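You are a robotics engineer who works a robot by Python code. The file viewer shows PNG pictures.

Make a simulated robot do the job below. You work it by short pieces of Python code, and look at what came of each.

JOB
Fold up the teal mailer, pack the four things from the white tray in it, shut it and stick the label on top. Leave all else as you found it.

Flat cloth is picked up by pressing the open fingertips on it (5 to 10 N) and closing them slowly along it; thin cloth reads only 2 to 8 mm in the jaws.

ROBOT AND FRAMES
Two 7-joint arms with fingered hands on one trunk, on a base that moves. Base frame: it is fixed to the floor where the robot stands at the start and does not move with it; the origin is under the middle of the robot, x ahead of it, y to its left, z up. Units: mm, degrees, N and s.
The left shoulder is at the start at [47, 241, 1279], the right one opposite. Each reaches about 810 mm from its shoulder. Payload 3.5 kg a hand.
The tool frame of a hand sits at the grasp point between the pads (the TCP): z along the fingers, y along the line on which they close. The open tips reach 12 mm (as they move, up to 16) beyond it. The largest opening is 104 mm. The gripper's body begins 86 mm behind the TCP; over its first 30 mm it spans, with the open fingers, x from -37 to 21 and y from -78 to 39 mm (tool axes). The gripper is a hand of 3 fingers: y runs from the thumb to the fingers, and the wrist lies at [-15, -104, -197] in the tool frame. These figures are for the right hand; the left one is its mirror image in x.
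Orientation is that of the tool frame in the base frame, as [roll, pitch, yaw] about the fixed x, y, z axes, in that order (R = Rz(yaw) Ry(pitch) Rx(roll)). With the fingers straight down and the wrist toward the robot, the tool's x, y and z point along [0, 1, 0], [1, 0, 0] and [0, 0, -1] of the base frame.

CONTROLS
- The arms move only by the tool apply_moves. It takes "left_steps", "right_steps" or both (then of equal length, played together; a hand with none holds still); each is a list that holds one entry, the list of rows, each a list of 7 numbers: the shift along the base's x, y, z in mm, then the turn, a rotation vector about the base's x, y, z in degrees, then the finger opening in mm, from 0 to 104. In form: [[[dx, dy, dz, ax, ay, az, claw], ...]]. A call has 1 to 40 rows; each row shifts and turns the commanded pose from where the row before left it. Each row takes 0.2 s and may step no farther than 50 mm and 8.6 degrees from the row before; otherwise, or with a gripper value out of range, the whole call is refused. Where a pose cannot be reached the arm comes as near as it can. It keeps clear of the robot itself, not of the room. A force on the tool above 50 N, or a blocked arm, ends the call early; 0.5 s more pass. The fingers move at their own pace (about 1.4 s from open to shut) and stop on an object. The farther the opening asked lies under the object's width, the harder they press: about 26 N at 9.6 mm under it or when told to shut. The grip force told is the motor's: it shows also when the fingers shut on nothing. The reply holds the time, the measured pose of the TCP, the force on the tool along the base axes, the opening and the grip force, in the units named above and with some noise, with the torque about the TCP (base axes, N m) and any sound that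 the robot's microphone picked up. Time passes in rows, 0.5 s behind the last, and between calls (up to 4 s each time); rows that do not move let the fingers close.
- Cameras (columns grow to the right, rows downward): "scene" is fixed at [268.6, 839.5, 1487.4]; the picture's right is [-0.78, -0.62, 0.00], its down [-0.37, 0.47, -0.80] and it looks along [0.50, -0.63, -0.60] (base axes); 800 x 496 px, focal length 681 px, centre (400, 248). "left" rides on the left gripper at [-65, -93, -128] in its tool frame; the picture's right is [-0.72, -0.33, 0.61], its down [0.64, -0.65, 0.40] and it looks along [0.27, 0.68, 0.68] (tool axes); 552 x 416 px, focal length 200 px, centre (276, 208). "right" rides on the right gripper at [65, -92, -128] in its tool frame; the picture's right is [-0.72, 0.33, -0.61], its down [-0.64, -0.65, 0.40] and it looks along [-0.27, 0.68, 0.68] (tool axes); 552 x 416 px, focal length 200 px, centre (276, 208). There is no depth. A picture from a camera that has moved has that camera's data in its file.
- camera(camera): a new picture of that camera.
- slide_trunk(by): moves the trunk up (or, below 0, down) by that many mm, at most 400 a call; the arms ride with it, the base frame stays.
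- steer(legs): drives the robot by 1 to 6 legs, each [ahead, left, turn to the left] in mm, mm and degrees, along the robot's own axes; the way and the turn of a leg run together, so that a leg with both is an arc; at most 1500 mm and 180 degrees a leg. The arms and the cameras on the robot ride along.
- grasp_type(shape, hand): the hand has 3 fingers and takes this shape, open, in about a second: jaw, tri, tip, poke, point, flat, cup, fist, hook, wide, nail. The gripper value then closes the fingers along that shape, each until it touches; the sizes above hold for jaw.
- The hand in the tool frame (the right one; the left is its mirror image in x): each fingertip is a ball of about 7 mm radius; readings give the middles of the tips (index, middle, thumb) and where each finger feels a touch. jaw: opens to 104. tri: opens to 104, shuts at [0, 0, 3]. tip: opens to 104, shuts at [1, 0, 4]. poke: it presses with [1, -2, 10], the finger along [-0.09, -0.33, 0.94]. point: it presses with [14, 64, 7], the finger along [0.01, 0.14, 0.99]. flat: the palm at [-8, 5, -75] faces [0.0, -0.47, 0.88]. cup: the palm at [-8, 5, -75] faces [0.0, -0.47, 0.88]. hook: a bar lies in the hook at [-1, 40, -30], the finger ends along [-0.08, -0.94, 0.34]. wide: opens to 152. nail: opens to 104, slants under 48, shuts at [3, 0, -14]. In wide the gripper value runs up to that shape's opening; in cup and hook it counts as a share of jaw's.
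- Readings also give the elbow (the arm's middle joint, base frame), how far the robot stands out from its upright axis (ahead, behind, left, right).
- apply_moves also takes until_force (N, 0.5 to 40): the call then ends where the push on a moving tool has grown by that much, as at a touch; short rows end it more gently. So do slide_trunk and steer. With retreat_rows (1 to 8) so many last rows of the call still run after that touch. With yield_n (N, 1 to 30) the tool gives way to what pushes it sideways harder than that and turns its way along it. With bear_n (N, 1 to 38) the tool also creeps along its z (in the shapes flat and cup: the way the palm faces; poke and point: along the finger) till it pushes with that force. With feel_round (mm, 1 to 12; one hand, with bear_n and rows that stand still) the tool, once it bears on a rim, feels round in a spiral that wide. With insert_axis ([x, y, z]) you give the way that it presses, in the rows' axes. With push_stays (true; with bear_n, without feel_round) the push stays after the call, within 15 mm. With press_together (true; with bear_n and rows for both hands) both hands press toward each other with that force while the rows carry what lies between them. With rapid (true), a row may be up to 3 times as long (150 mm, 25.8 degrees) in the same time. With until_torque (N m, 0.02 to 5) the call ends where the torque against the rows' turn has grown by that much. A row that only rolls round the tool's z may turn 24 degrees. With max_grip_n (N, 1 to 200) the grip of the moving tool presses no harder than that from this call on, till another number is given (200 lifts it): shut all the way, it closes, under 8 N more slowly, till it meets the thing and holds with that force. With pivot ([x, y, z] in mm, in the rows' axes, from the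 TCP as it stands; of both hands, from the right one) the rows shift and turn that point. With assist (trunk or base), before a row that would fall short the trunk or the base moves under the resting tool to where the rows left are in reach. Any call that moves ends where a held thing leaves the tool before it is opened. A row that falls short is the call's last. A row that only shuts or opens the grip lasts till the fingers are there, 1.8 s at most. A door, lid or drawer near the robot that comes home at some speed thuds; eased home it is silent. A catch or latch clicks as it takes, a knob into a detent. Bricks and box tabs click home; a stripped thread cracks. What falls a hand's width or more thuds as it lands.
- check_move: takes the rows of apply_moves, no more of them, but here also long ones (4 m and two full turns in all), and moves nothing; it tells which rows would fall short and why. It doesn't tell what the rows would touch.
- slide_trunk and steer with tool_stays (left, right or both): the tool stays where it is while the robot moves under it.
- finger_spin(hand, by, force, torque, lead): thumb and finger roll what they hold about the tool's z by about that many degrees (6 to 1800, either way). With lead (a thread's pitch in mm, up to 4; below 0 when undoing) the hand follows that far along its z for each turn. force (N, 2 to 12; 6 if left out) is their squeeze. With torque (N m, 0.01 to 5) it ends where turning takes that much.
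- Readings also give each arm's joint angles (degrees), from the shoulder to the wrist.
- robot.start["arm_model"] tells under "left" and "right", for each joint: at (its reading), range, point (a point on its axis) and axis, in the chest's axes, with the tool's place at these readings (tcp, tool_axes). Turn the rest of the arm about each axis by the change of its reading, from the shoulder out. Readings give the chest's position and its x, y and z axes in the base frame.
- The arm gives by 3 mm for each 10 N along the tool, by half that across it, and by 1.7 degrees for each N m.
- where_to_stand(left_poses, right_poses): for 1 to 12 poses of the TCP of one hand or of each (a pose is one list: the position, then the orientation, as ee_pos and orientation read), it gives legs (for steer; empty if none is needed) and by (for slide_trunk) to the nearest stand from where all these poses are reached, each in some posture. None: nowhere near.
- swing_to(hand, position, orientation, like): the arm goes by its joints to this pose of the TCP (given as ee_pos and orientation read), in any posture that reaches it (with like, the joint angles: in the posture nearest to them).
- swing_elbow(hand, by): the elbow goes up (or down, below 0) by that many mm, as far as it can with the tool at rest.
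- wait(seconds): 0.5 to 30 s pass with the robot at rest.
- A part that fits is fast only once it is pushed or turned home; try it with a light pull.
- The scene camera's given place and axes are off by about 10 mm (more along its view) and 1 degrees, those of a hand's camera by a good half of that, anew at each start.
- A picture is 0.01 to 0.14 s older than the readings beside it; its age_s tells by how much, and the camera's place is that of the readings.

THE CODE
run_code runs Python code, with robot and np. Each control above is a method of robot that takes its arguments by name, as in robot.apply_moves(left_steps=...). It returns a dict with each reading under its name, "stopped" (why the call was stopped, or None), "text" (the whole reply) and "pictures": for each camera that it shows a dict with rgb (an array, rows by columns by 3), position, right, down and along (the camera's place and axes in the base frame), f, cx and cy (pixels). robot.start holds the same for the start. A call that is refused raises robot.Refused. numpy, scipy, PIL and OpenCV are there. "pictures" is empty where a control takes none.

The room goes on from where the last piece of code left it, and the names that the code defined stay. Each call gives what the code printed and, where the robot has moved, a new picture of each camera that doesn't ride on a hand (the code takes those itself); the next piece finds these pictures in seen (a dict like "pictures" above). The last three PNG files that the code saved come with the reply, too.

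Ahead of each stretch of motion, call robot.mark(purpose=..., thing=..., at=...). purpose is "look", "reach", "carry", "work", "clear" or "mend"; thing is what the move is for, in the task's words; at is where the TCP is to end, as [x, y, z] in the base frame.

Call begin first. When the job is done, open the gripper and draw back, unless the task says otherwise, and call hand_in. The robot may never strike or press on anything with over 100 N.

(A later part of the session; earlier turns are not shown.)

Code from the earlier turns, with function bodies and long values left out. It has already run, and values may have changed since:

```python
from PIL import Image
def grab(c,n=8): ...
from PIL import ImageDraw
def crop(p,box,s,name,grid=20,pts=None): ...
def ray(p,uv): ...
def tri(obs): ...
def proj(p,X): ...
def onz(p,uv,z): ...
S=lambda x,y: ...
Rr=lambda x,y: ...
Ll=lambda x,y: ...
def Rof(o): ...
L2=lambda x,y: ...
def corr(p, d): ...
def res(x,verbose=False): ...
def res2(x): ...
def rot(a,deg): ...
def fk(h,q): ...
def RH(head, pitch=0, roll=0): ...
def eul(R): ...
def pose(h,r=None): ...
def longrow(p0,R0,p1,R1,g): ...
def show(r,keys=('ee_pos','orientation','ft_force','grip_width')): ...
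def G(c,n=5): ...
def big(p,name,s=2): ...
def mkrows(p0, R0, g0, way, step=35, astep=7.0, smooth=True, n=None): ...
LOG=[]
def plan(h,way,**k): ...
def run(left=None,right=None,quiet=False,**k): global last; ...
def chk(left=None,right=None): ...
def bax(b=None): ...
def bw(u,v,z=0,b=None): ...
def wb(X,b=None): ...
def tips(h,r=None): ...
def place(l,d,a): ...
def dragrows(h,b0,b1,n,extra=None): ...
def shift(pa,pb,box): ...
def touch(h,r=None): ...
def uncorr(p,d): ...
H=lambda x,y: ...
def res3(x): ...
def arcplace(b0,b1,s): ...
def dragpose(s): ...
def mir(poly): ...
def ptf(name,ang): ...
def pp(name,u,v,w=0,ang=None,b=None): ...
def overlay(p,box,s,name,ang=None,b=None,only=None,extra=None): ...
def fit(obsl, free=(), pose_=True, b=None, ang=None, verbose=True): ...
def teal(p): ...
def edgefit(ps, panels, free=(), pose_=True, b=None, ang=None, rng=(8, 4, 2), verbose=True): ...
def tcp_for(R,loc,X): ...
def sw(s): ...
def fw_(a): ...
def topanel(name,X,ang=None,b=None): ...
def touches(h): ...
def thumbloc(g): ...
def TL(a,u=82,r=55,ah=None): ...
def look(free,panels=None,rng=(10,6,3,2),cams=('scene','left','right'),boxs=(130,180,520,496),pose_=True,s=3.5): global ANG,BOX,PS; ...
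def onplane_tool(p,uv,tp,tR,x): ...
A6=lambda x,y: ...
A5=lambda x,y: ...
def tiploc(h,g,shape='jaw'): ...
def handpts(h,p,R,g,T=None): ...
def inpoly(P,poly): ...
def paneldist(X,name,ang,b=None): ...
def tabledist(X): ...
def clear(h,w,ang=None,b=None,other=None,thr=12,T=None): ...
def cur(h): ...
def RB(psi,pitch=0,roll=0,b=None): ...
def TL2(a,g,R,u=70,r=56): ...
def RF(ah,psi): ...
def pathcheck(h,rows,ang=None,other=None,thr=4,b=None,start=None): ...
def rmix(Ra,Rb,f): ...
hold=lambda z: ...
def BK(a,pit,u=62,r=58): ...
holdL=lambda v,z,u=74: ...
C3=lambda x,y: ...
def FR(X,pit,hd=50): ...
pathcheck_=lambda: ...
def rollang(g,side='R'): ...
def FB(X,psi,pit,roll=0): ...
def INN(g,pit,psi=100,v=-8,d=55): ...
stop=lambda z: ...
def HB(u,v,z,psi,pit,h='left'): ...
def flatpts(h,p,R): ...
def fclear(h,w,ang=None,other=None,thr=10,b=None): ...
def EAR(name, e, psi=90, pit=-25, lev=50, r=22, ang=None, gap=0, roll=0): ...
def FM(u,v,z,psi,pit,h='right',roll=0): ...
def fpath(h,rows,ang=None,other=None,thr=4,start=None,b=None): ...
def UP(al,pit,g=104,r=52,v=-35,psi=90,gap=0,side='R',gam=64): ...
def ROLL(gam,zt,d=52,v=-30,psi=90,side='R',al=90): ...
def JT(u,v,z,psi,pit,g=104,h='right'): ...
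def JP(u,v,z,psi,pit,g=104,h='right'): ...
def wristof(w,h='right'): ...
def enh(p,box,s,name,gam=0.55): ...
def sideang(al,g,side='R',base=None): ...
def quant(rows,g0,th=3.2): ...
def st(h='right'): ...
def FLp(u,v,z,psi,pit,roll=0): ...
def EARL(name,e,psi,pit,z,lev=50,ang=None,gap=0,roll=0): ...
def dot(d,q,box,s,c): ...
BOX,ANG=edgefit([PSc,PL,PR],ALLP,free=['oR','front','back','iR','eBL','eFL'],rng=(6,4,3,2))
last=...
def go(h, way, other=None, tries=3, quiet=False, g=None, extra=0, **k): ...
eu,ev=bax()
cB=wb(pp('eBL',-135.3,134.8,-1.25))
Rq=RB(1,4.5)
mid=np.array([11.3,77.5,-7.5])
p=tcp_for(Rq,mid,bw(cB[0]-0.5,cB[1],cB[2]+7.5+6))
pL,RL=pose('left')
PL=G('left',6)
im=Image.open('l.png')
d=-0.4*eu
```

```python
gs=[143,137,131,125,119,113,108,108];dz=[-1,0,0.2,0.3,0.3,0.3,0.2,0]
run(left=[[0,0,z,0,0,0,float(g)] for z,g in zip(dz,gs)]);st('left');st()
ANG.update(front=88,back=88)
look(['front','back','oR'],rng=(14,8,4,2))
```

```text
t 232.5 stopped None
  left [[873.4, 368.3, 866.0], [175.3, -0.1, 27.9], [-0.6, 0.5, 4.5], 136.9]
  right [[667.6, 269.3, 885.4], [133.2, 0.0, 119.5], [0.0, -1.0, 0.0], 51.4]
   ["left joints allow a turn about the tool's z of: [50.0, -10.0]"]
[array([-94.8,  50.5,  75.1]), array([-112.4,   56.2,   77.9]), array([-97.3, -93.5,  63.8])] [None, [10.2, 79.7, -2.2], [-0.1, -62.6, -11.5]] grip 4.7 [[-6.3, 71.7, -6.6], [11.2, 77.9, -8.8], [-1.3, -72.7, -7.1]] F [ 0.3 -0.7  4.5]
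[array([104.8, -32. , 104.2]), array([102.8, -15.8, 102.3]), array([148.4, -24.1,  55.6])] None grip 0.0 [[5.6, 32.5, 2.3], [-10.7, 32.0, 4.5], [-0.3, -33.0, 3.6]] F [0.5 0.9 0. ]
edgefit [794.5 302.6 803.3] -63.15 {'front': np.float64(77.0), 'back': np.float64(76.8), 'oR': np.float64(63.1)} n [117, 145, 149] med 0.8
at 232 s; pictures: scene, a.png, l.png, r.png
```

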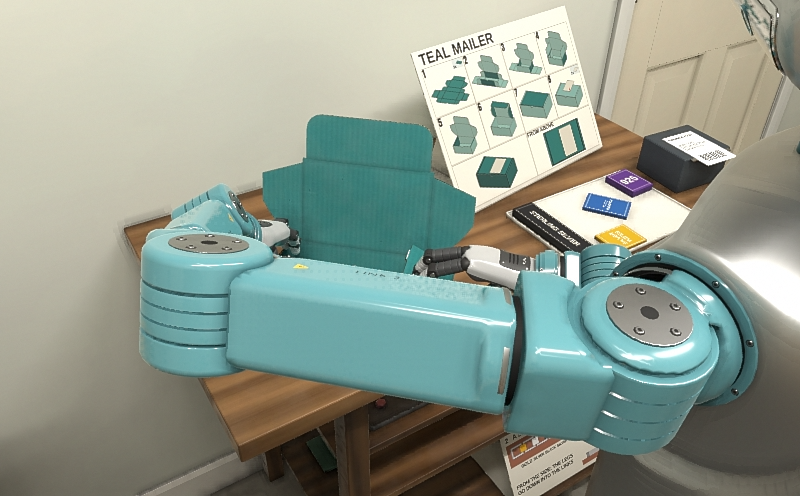

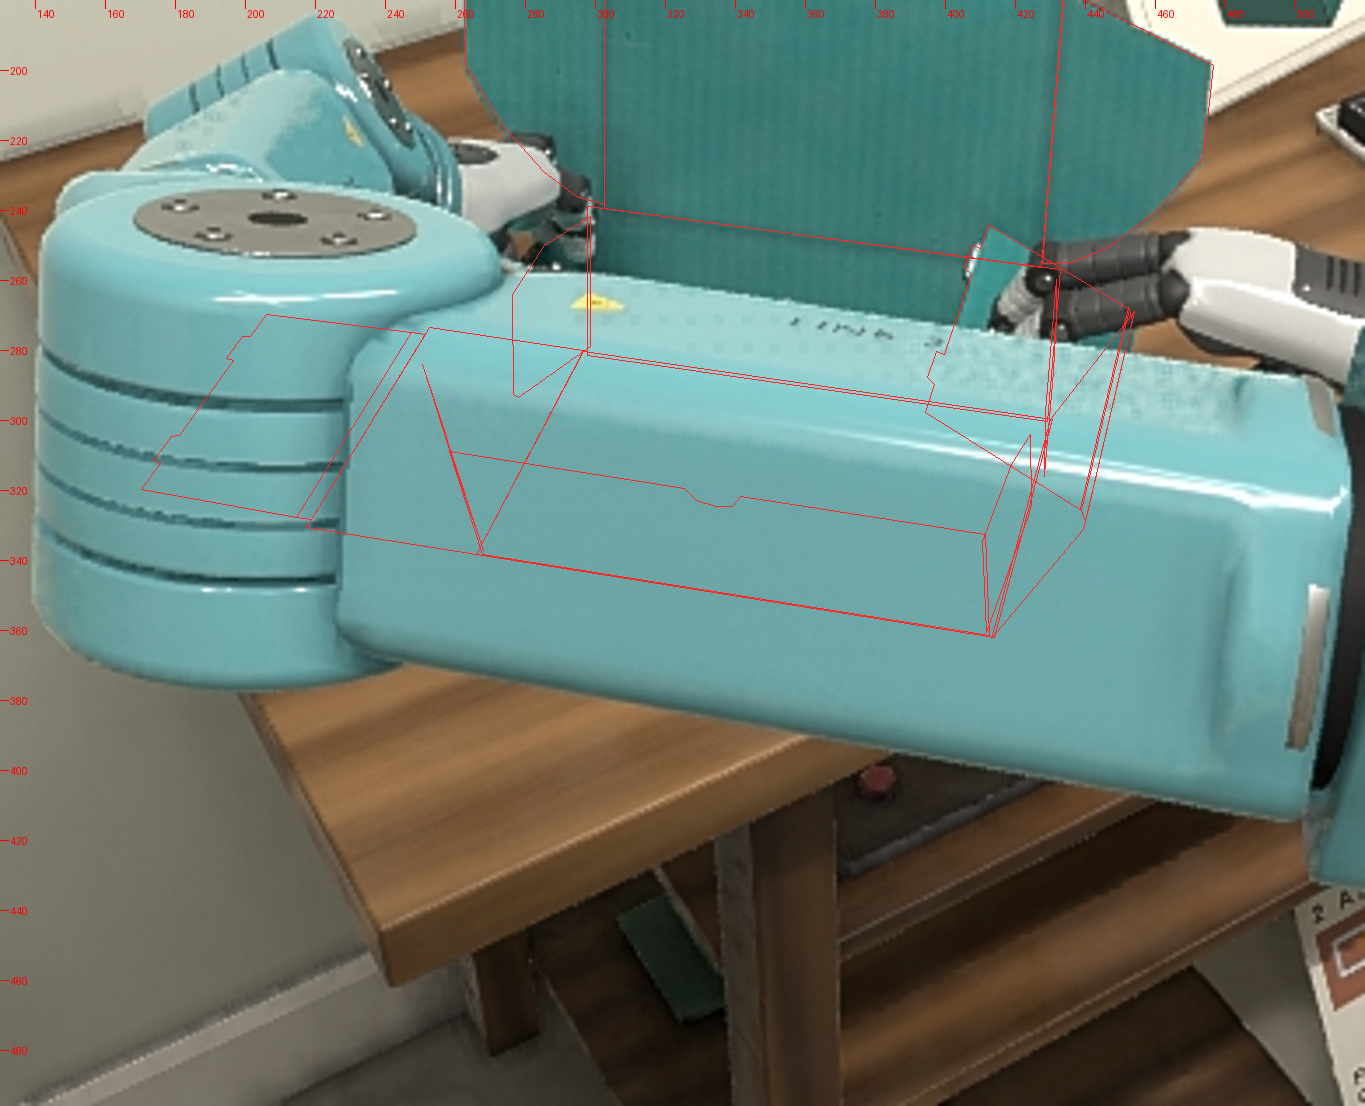

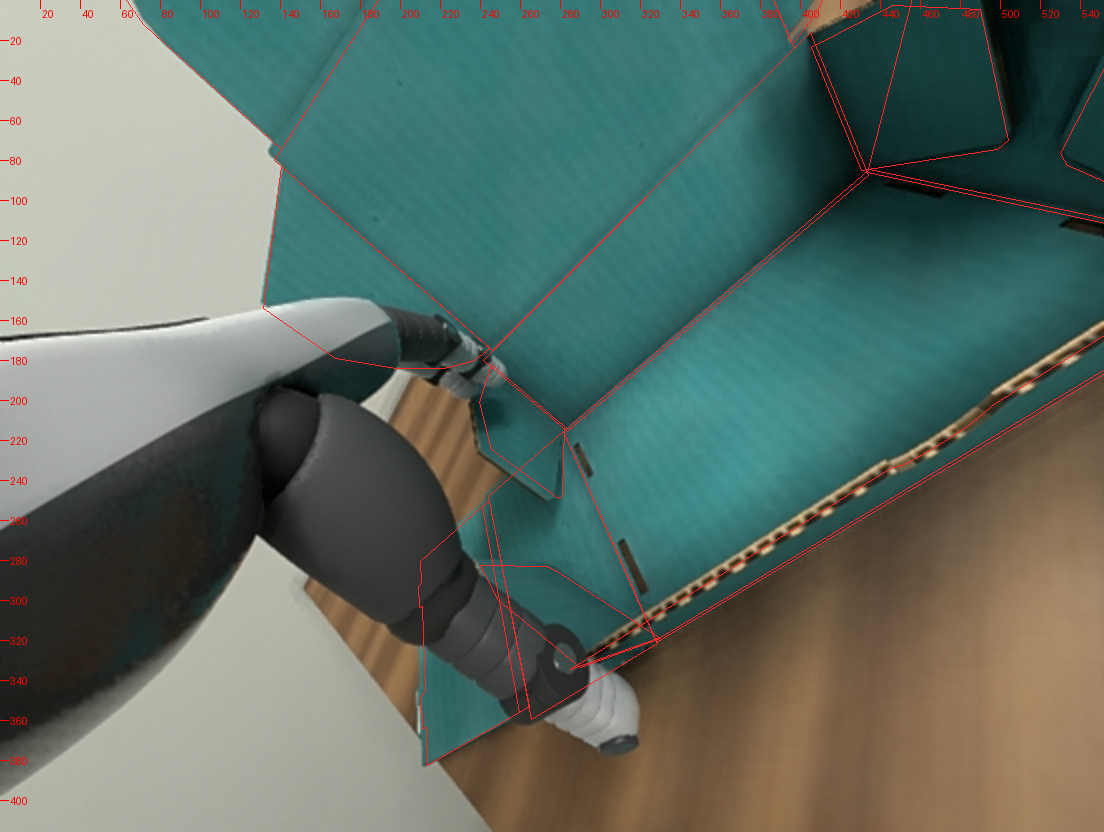

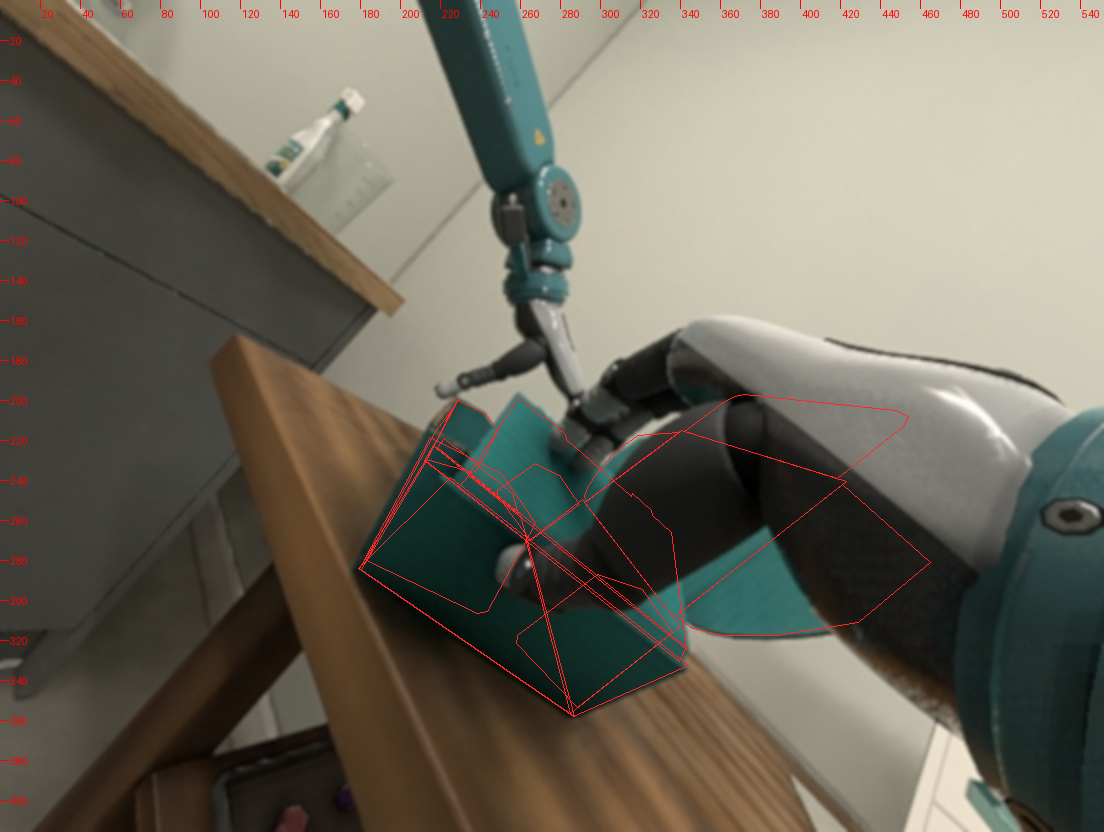

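```python
last=robot.wait(seconds=0.5);show(last);st('left')
look(['front','back'],rng=(10,6,3,2))
```

```text
t 233.0 stopped None
  left [[873.5, 368.2, 866.4], [175.2, -0.1, 27.9], [-0.3, 0.0, 4.2], 135.4]
  right [[667.6, 269.3, 885.4], [133.2, 0.0, 119.5], [-1.1, -0.2, 0.6], 51.4]
[array([-95. ,  46.2,  73.7]), array([-112.9,   53.2,   78. ]), array([-98.6, -95.2,  62.3])] [None, [9.5, 79.9, -1.5], [0.1, -61.1, -11.3]] grip 5.5 [[-6.3, 69.6, -4.8], [11.5, 77.2, -8.4], [-0.1, -72.2, -5.3]] F [ 0.3 -0.1  4.2]
edgefit [794.5 302.7 803.3] -63.11 {'front': np.float64(78.5), 'back': np.float64(77.5)} n [117, 146, 157] med 0.78
at 233 s; pictures: scene, a.png, l.png, r.png
```

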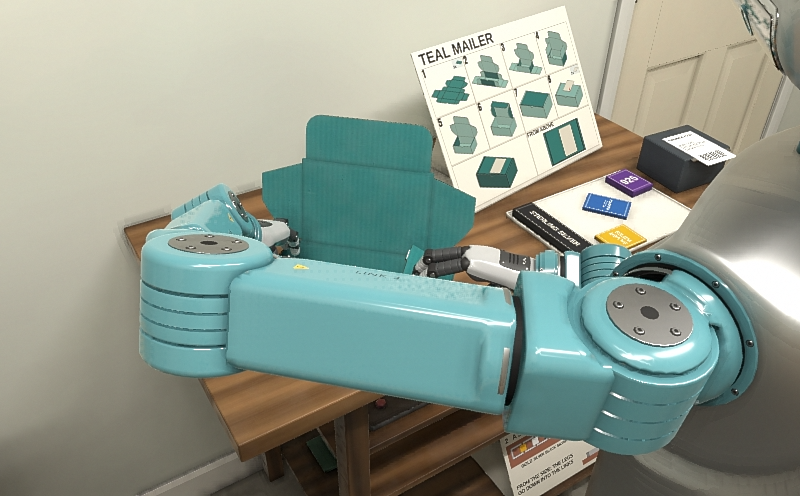

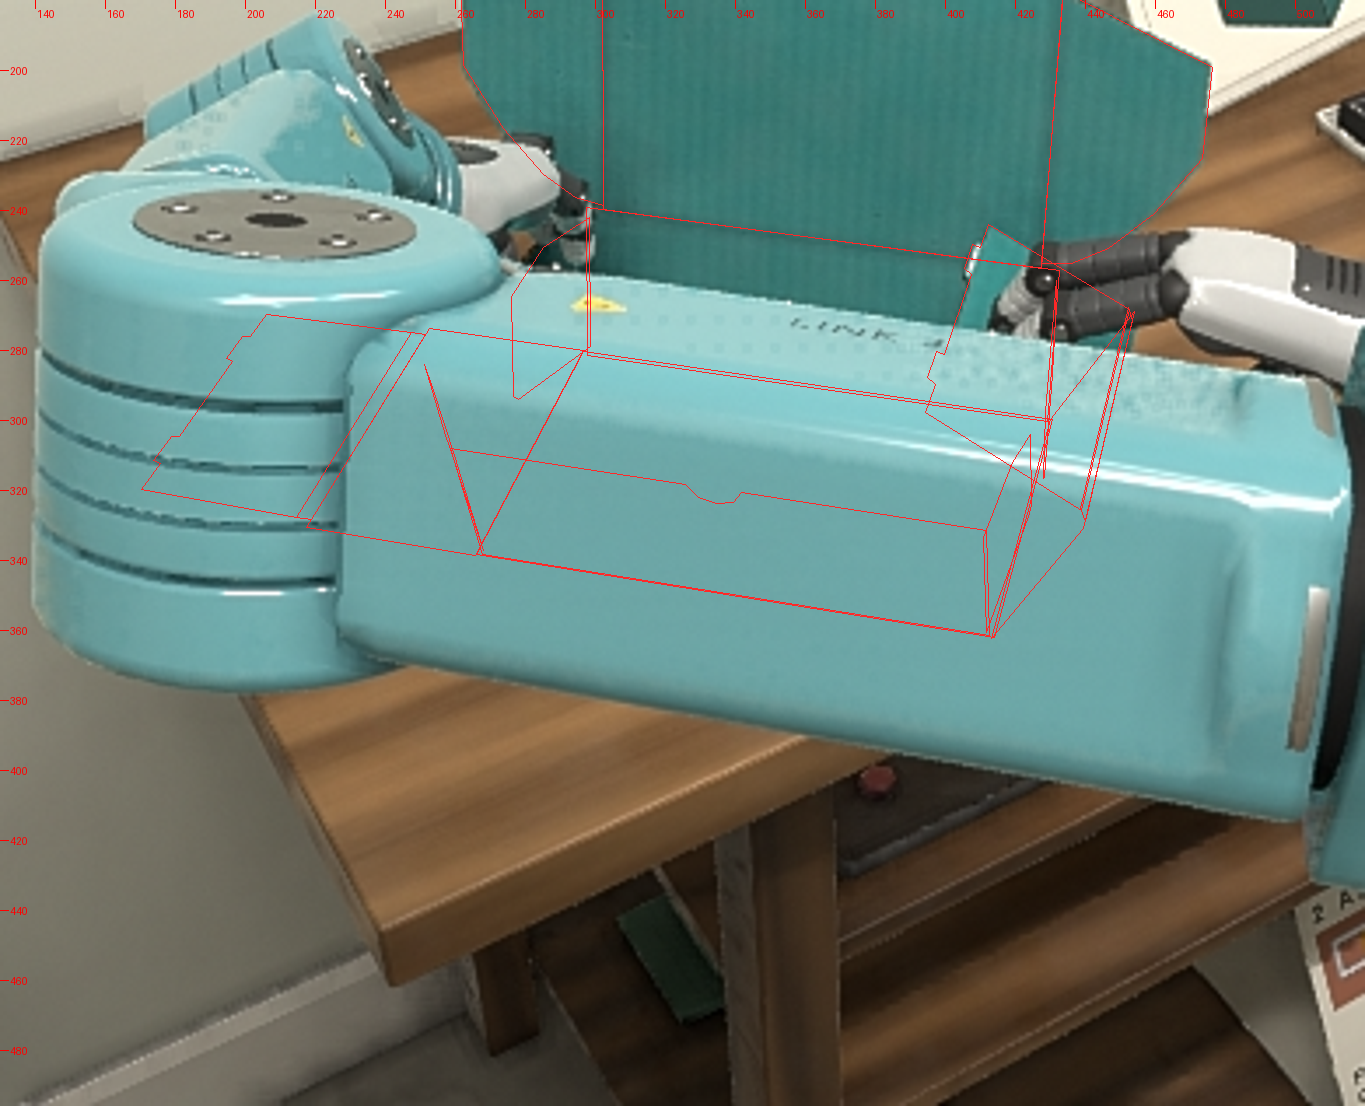

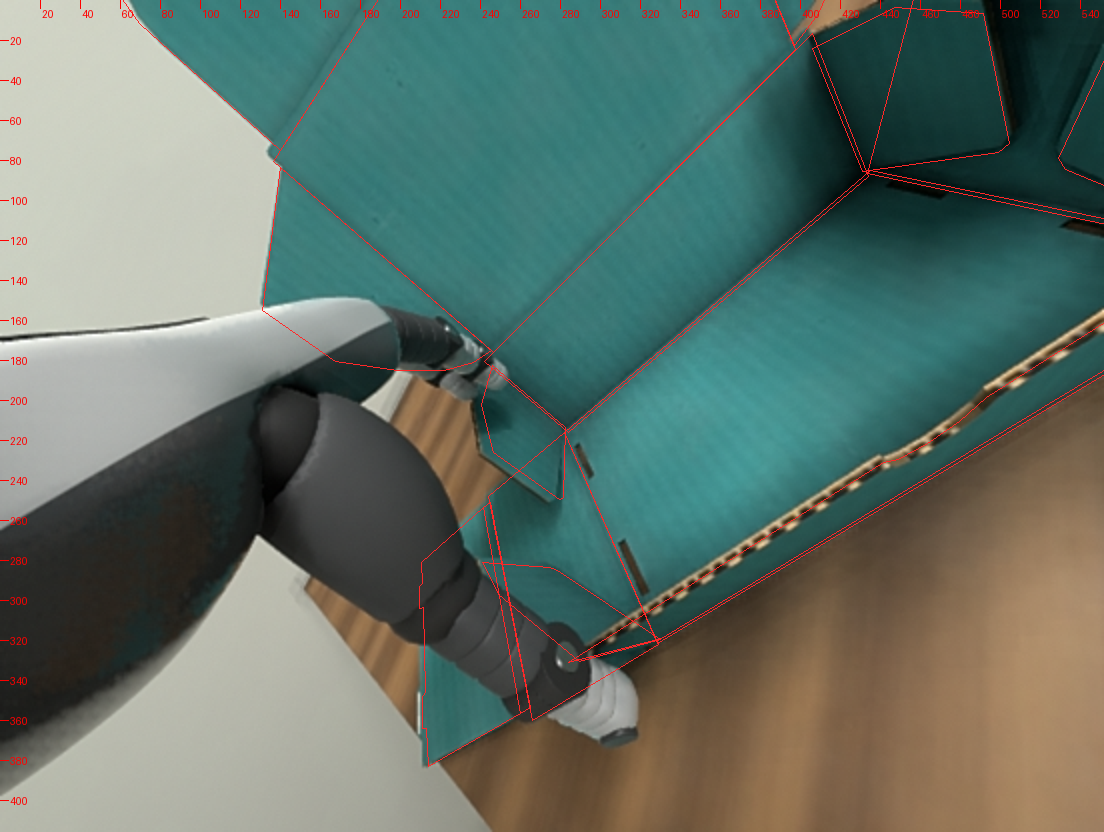

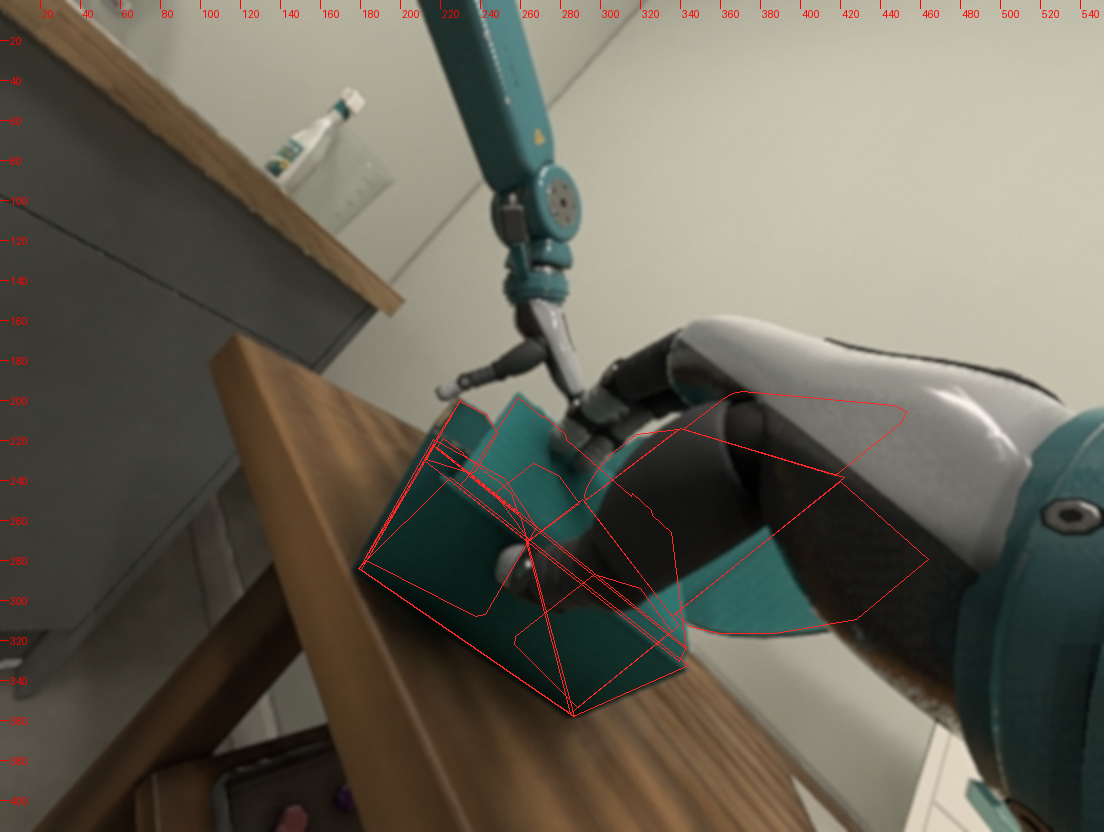

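```python
run(left=[[0,0,0,0,0,0,108.]]*4,max_grip_n=10);st('left')
look(['front','back'],rng=(12,8,4,2),cams=('scene','left'))
```

```text
t 234.2 stopped None
  left [[874.1, 367.0, 868.0], [174.9, -0.3, 28.0], [0.8, 1.5, 5.7], 132.0]
  right [[667.5, 269.4, 885.4], [133.2, 0.0, 119.5], [-0.9, 1.4, -0.4], 51.4]
   ["left joints allow a turn about the tool's z of: [50.0, -10.0]"]
[array([-95.2,  46.4,  74.4]), array([-113.3,   53.1,   78.5]), array([-98.3, -90.1,  62.3])] [None, [9.6, 79.2, -0.6], [1.3, -60.4, -10.5]] grip 6.2 [[-6.1, 68.3, -3.7], [11.9, 75.7, -7.0], [-0.4, -68.7, -3.7]] F [-1.4 -1.   5.7]
edgefit [793.8 305.3 803.3] -63.01 {'front': np.float64(80.3), 'back': np.float64(76.7)} n [118, 155] med 0.69
at 234 s; pictures: scene, a.png, l.png, r.png
```

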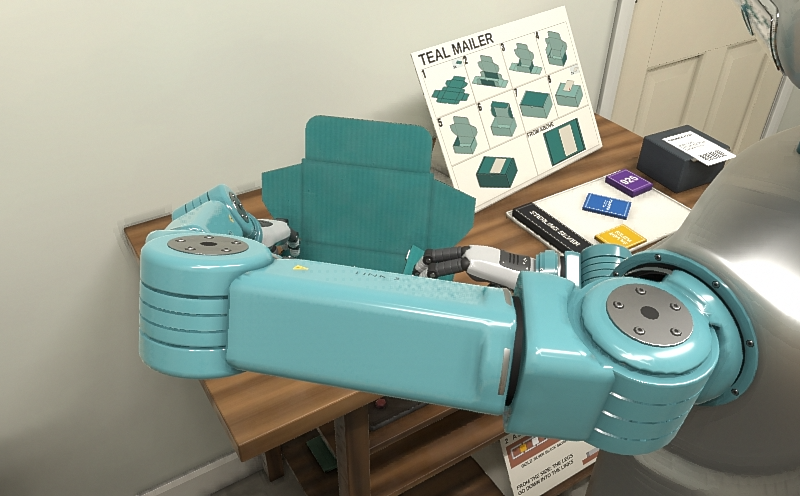

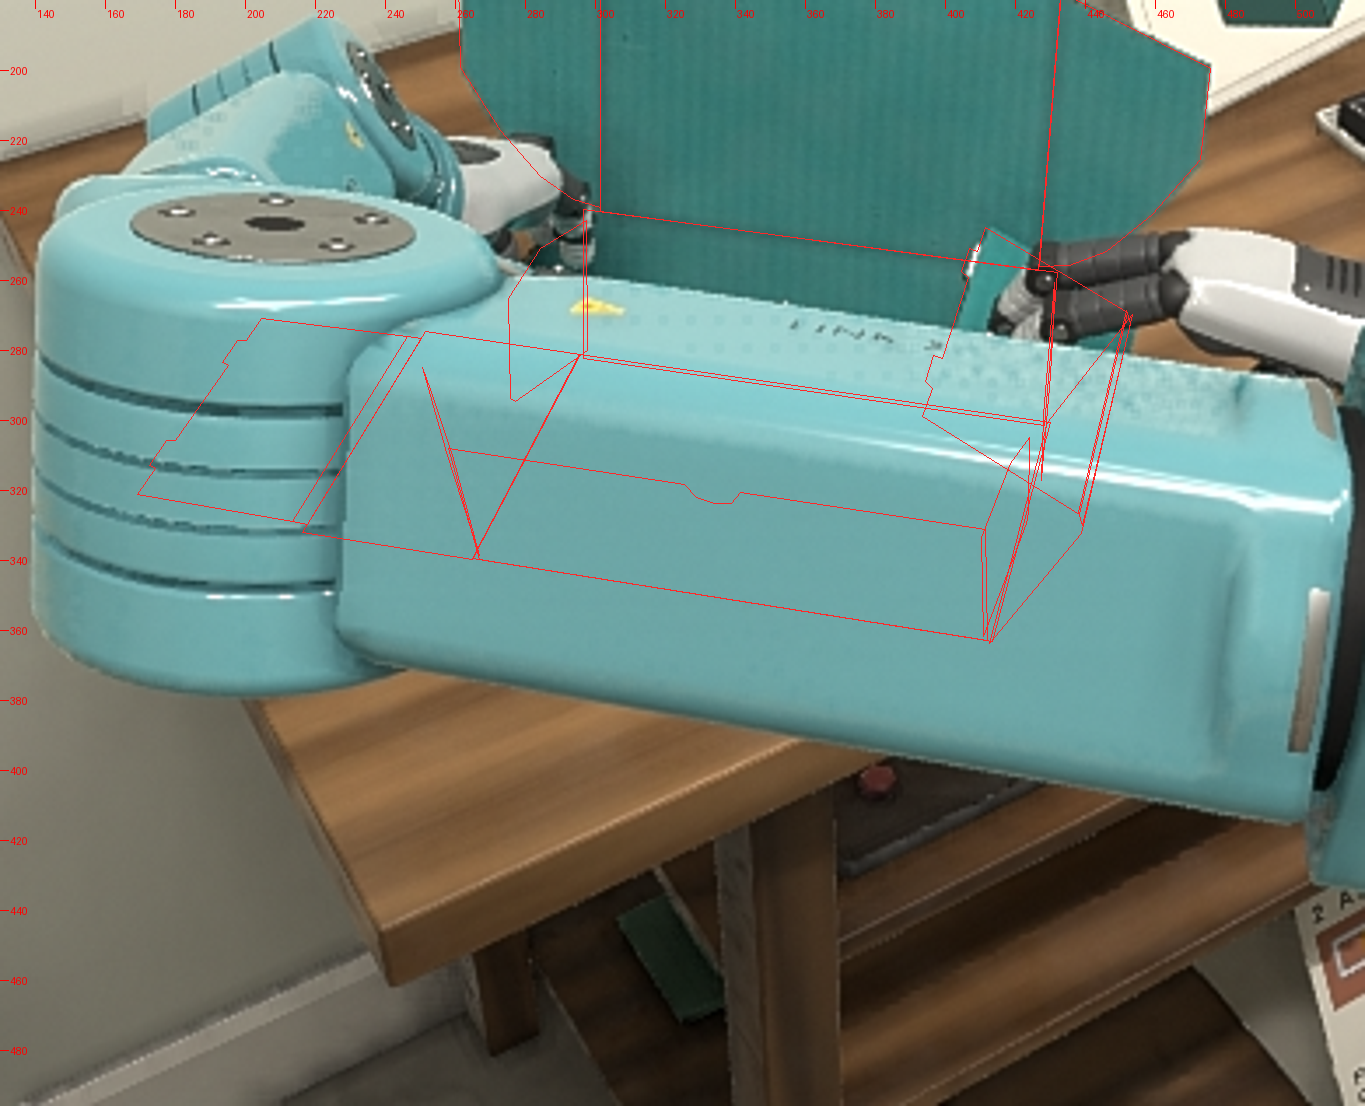

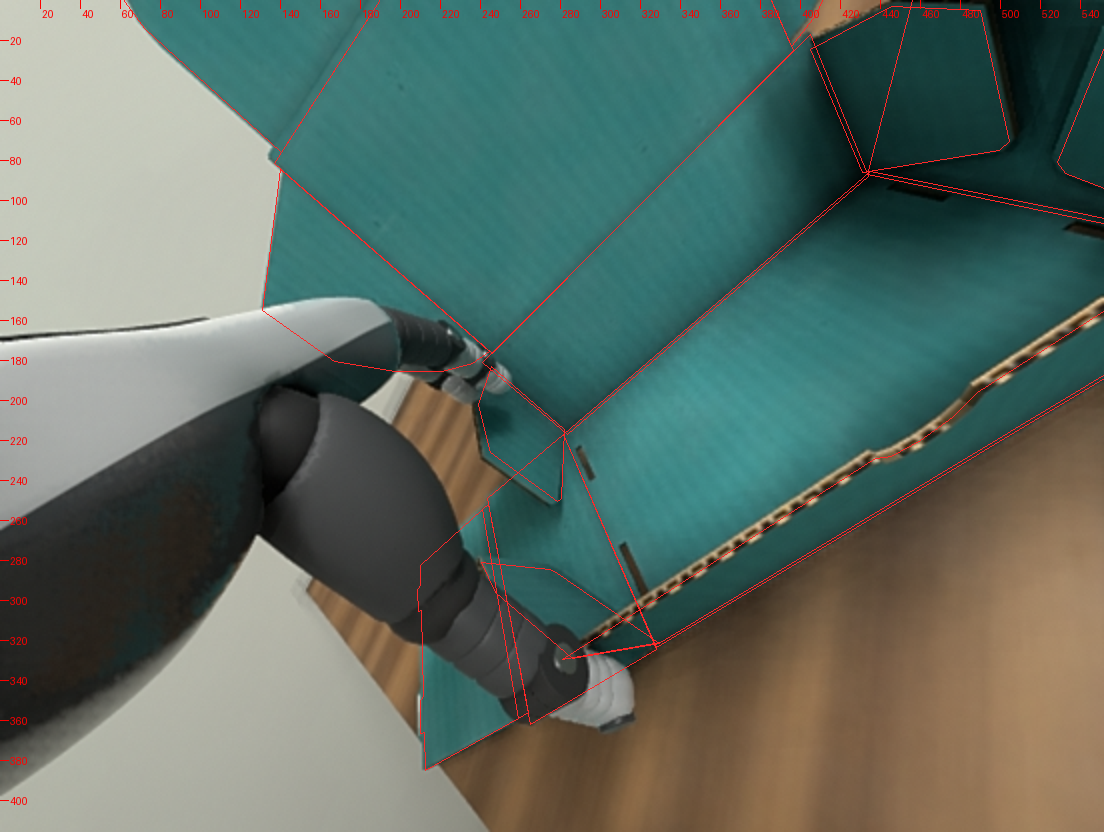

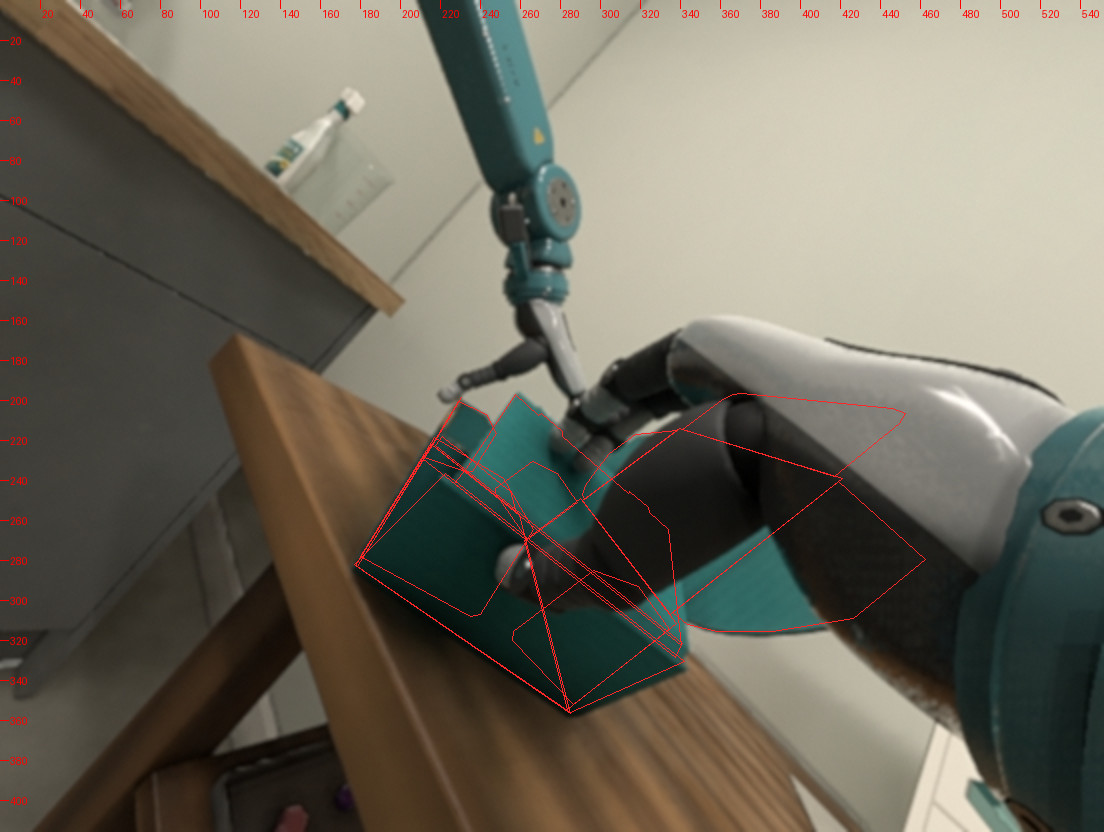

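```python
eu,ev=bax()
def rowsv(seq,g): return [[float(a*eu[0]+b*ev[0]),float(a*eu[1]+b*ev[1]),float(c),0,0,0,float(g)] for a,b,c in seq]
pL0=pose('left')[0]
run(left=rowsv([(0,-3,-1.5),(0,-4,-1.0),(0,-4,-1.1),(0,-4,-1.3),(0,-3,-1.2)],88));st('left');print(wb(pose('left')[0])-wb(pL0))
ANG.update(back=88,front=78)
look(['front','back','eBL'],rng=(14,8,4,2),cams=('scene','left'))
```

```text
t 235.7 stopped stopped in row 5 (left hand): the held thing left the tool; the commanded pose is now the measured one
  left [[870.3, 379.7, 866.1], [173.5, -0.6, 28.0], [-0.4, 0.1, 3.2], 120.5]
  right [[667.5, 269.3, 885.5], [133.2, 0.0, 119.5], [0.3, 0.1, -0.6], 51.4]
   ["left joints allow a turn about the tool's z of: [60.0, -10.0]", 'stopped in row 5 (left hand): the held thing left the tool; the commanded pose is now the measured one']
[array([-98.6,  27.6,  69. ]), array([-113.4,   36.6,   73.5]), array([-101. ,  -88.4,   55.2])] [None, [8.6, 72.5, 5.0], [-1.2, -49.9, -10.4]] grip 9.7 [[-4.3, 59.5, 0.5], [10.4, 69.2, -2.8], [0.0, -57.3, 1.1]] F [ 0.3 -0.3  3.2]
[ -2.3769518  -13.04147615  -1.9       ]
edgefit [795.5 303.7 803.3] -63.02 {'front': np.float64(68.5), 'back': np.float64(92.2), 'eBL': np.float64(71.5)} n [129, 141] med 0.52
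at 237 s; pictures: scene, a.png, l.png, r.png
```

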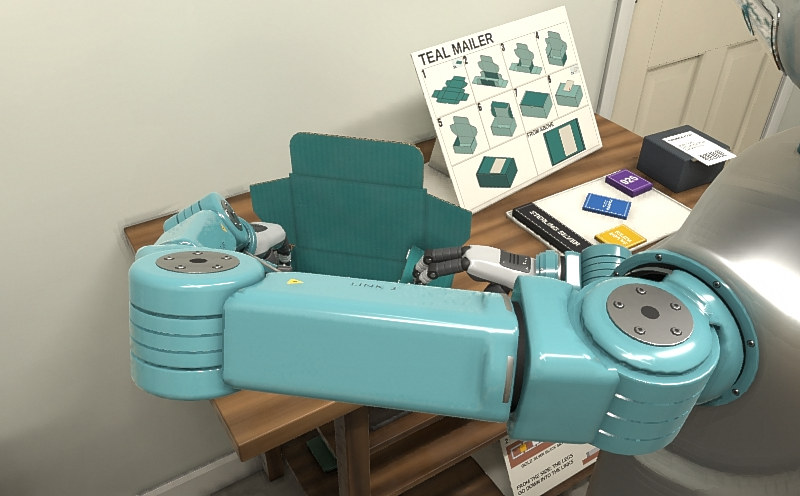

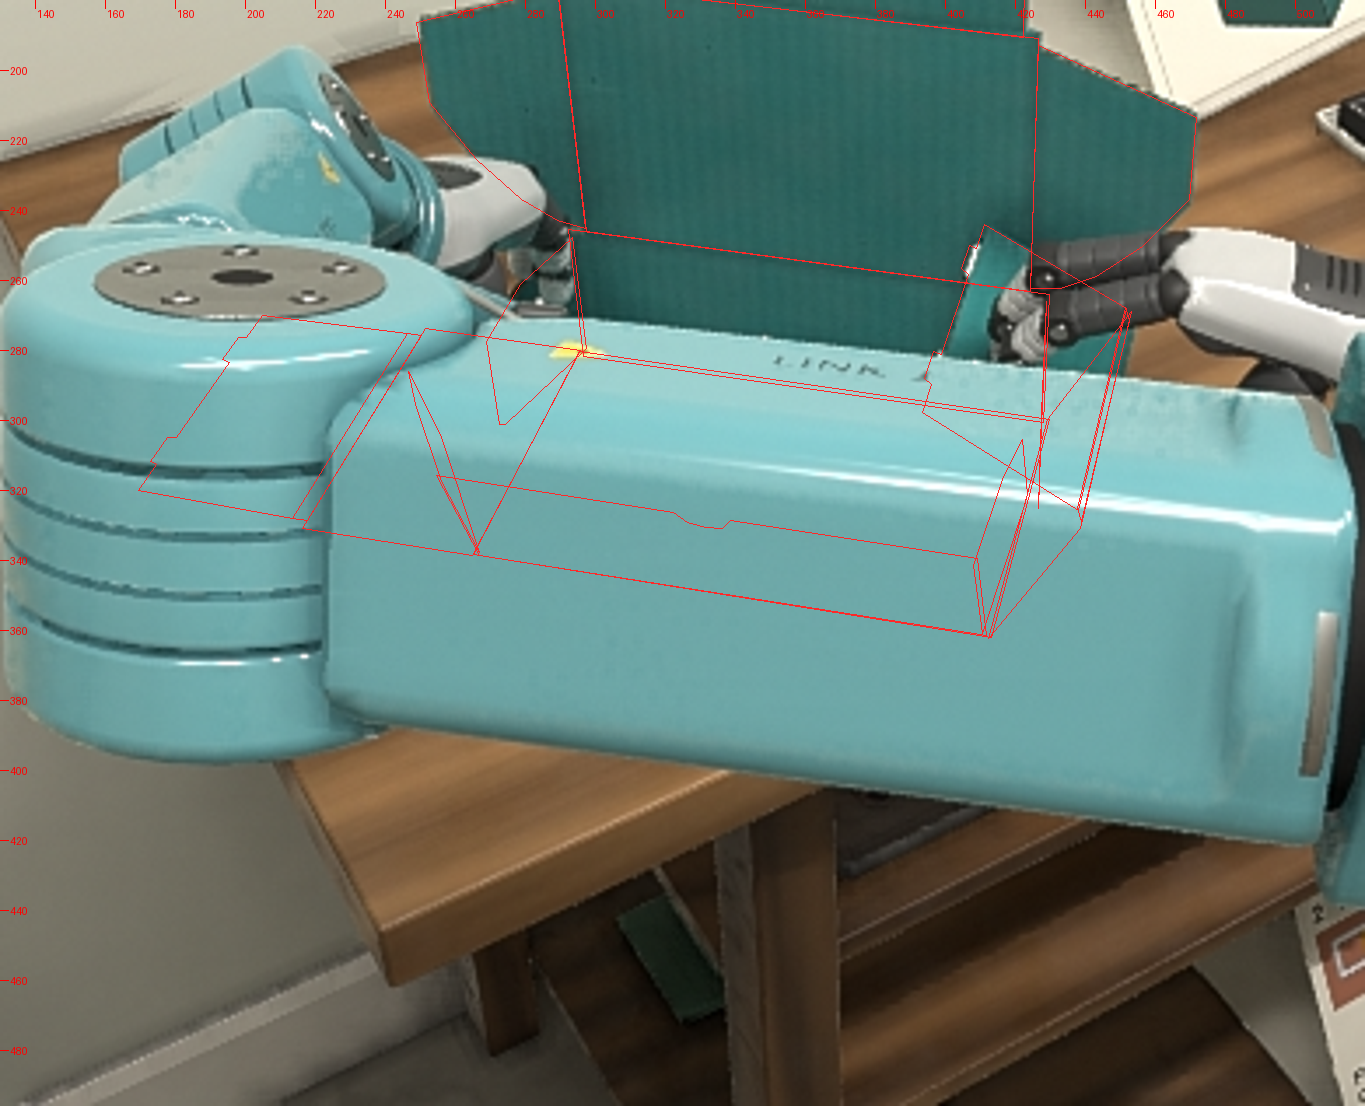

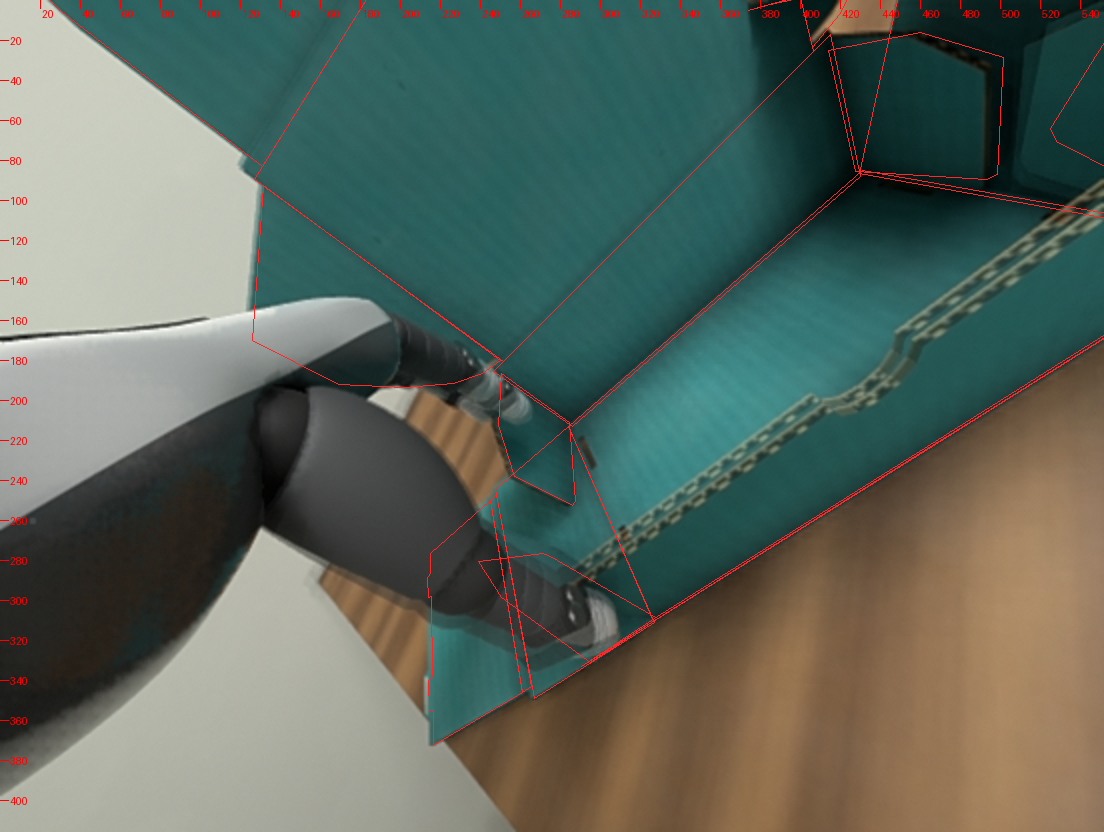

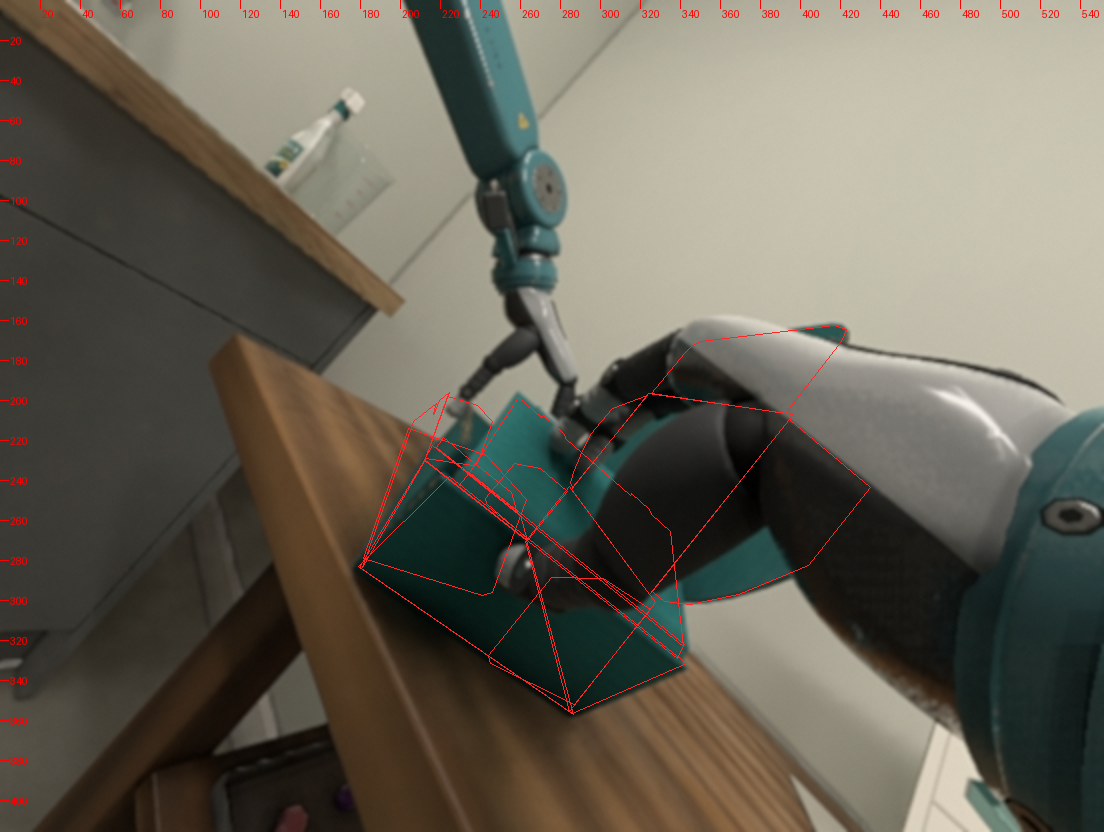

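```python
ANG.update(front=90,back=92)
look(['front','back','eBL','oR'],rng=(10,6,3,2))
```

```text
edgefit [795.  304.9 803.3] -63.05 {'front': np.float64(93.1), 'back': np.float64(92.0), 'eBL': np.float64(73.6), 'oR': np.float64(61.1)} n [131, 149, 184] med 0.74
at 238 s; pictures: a.png, l.png, r.png
```

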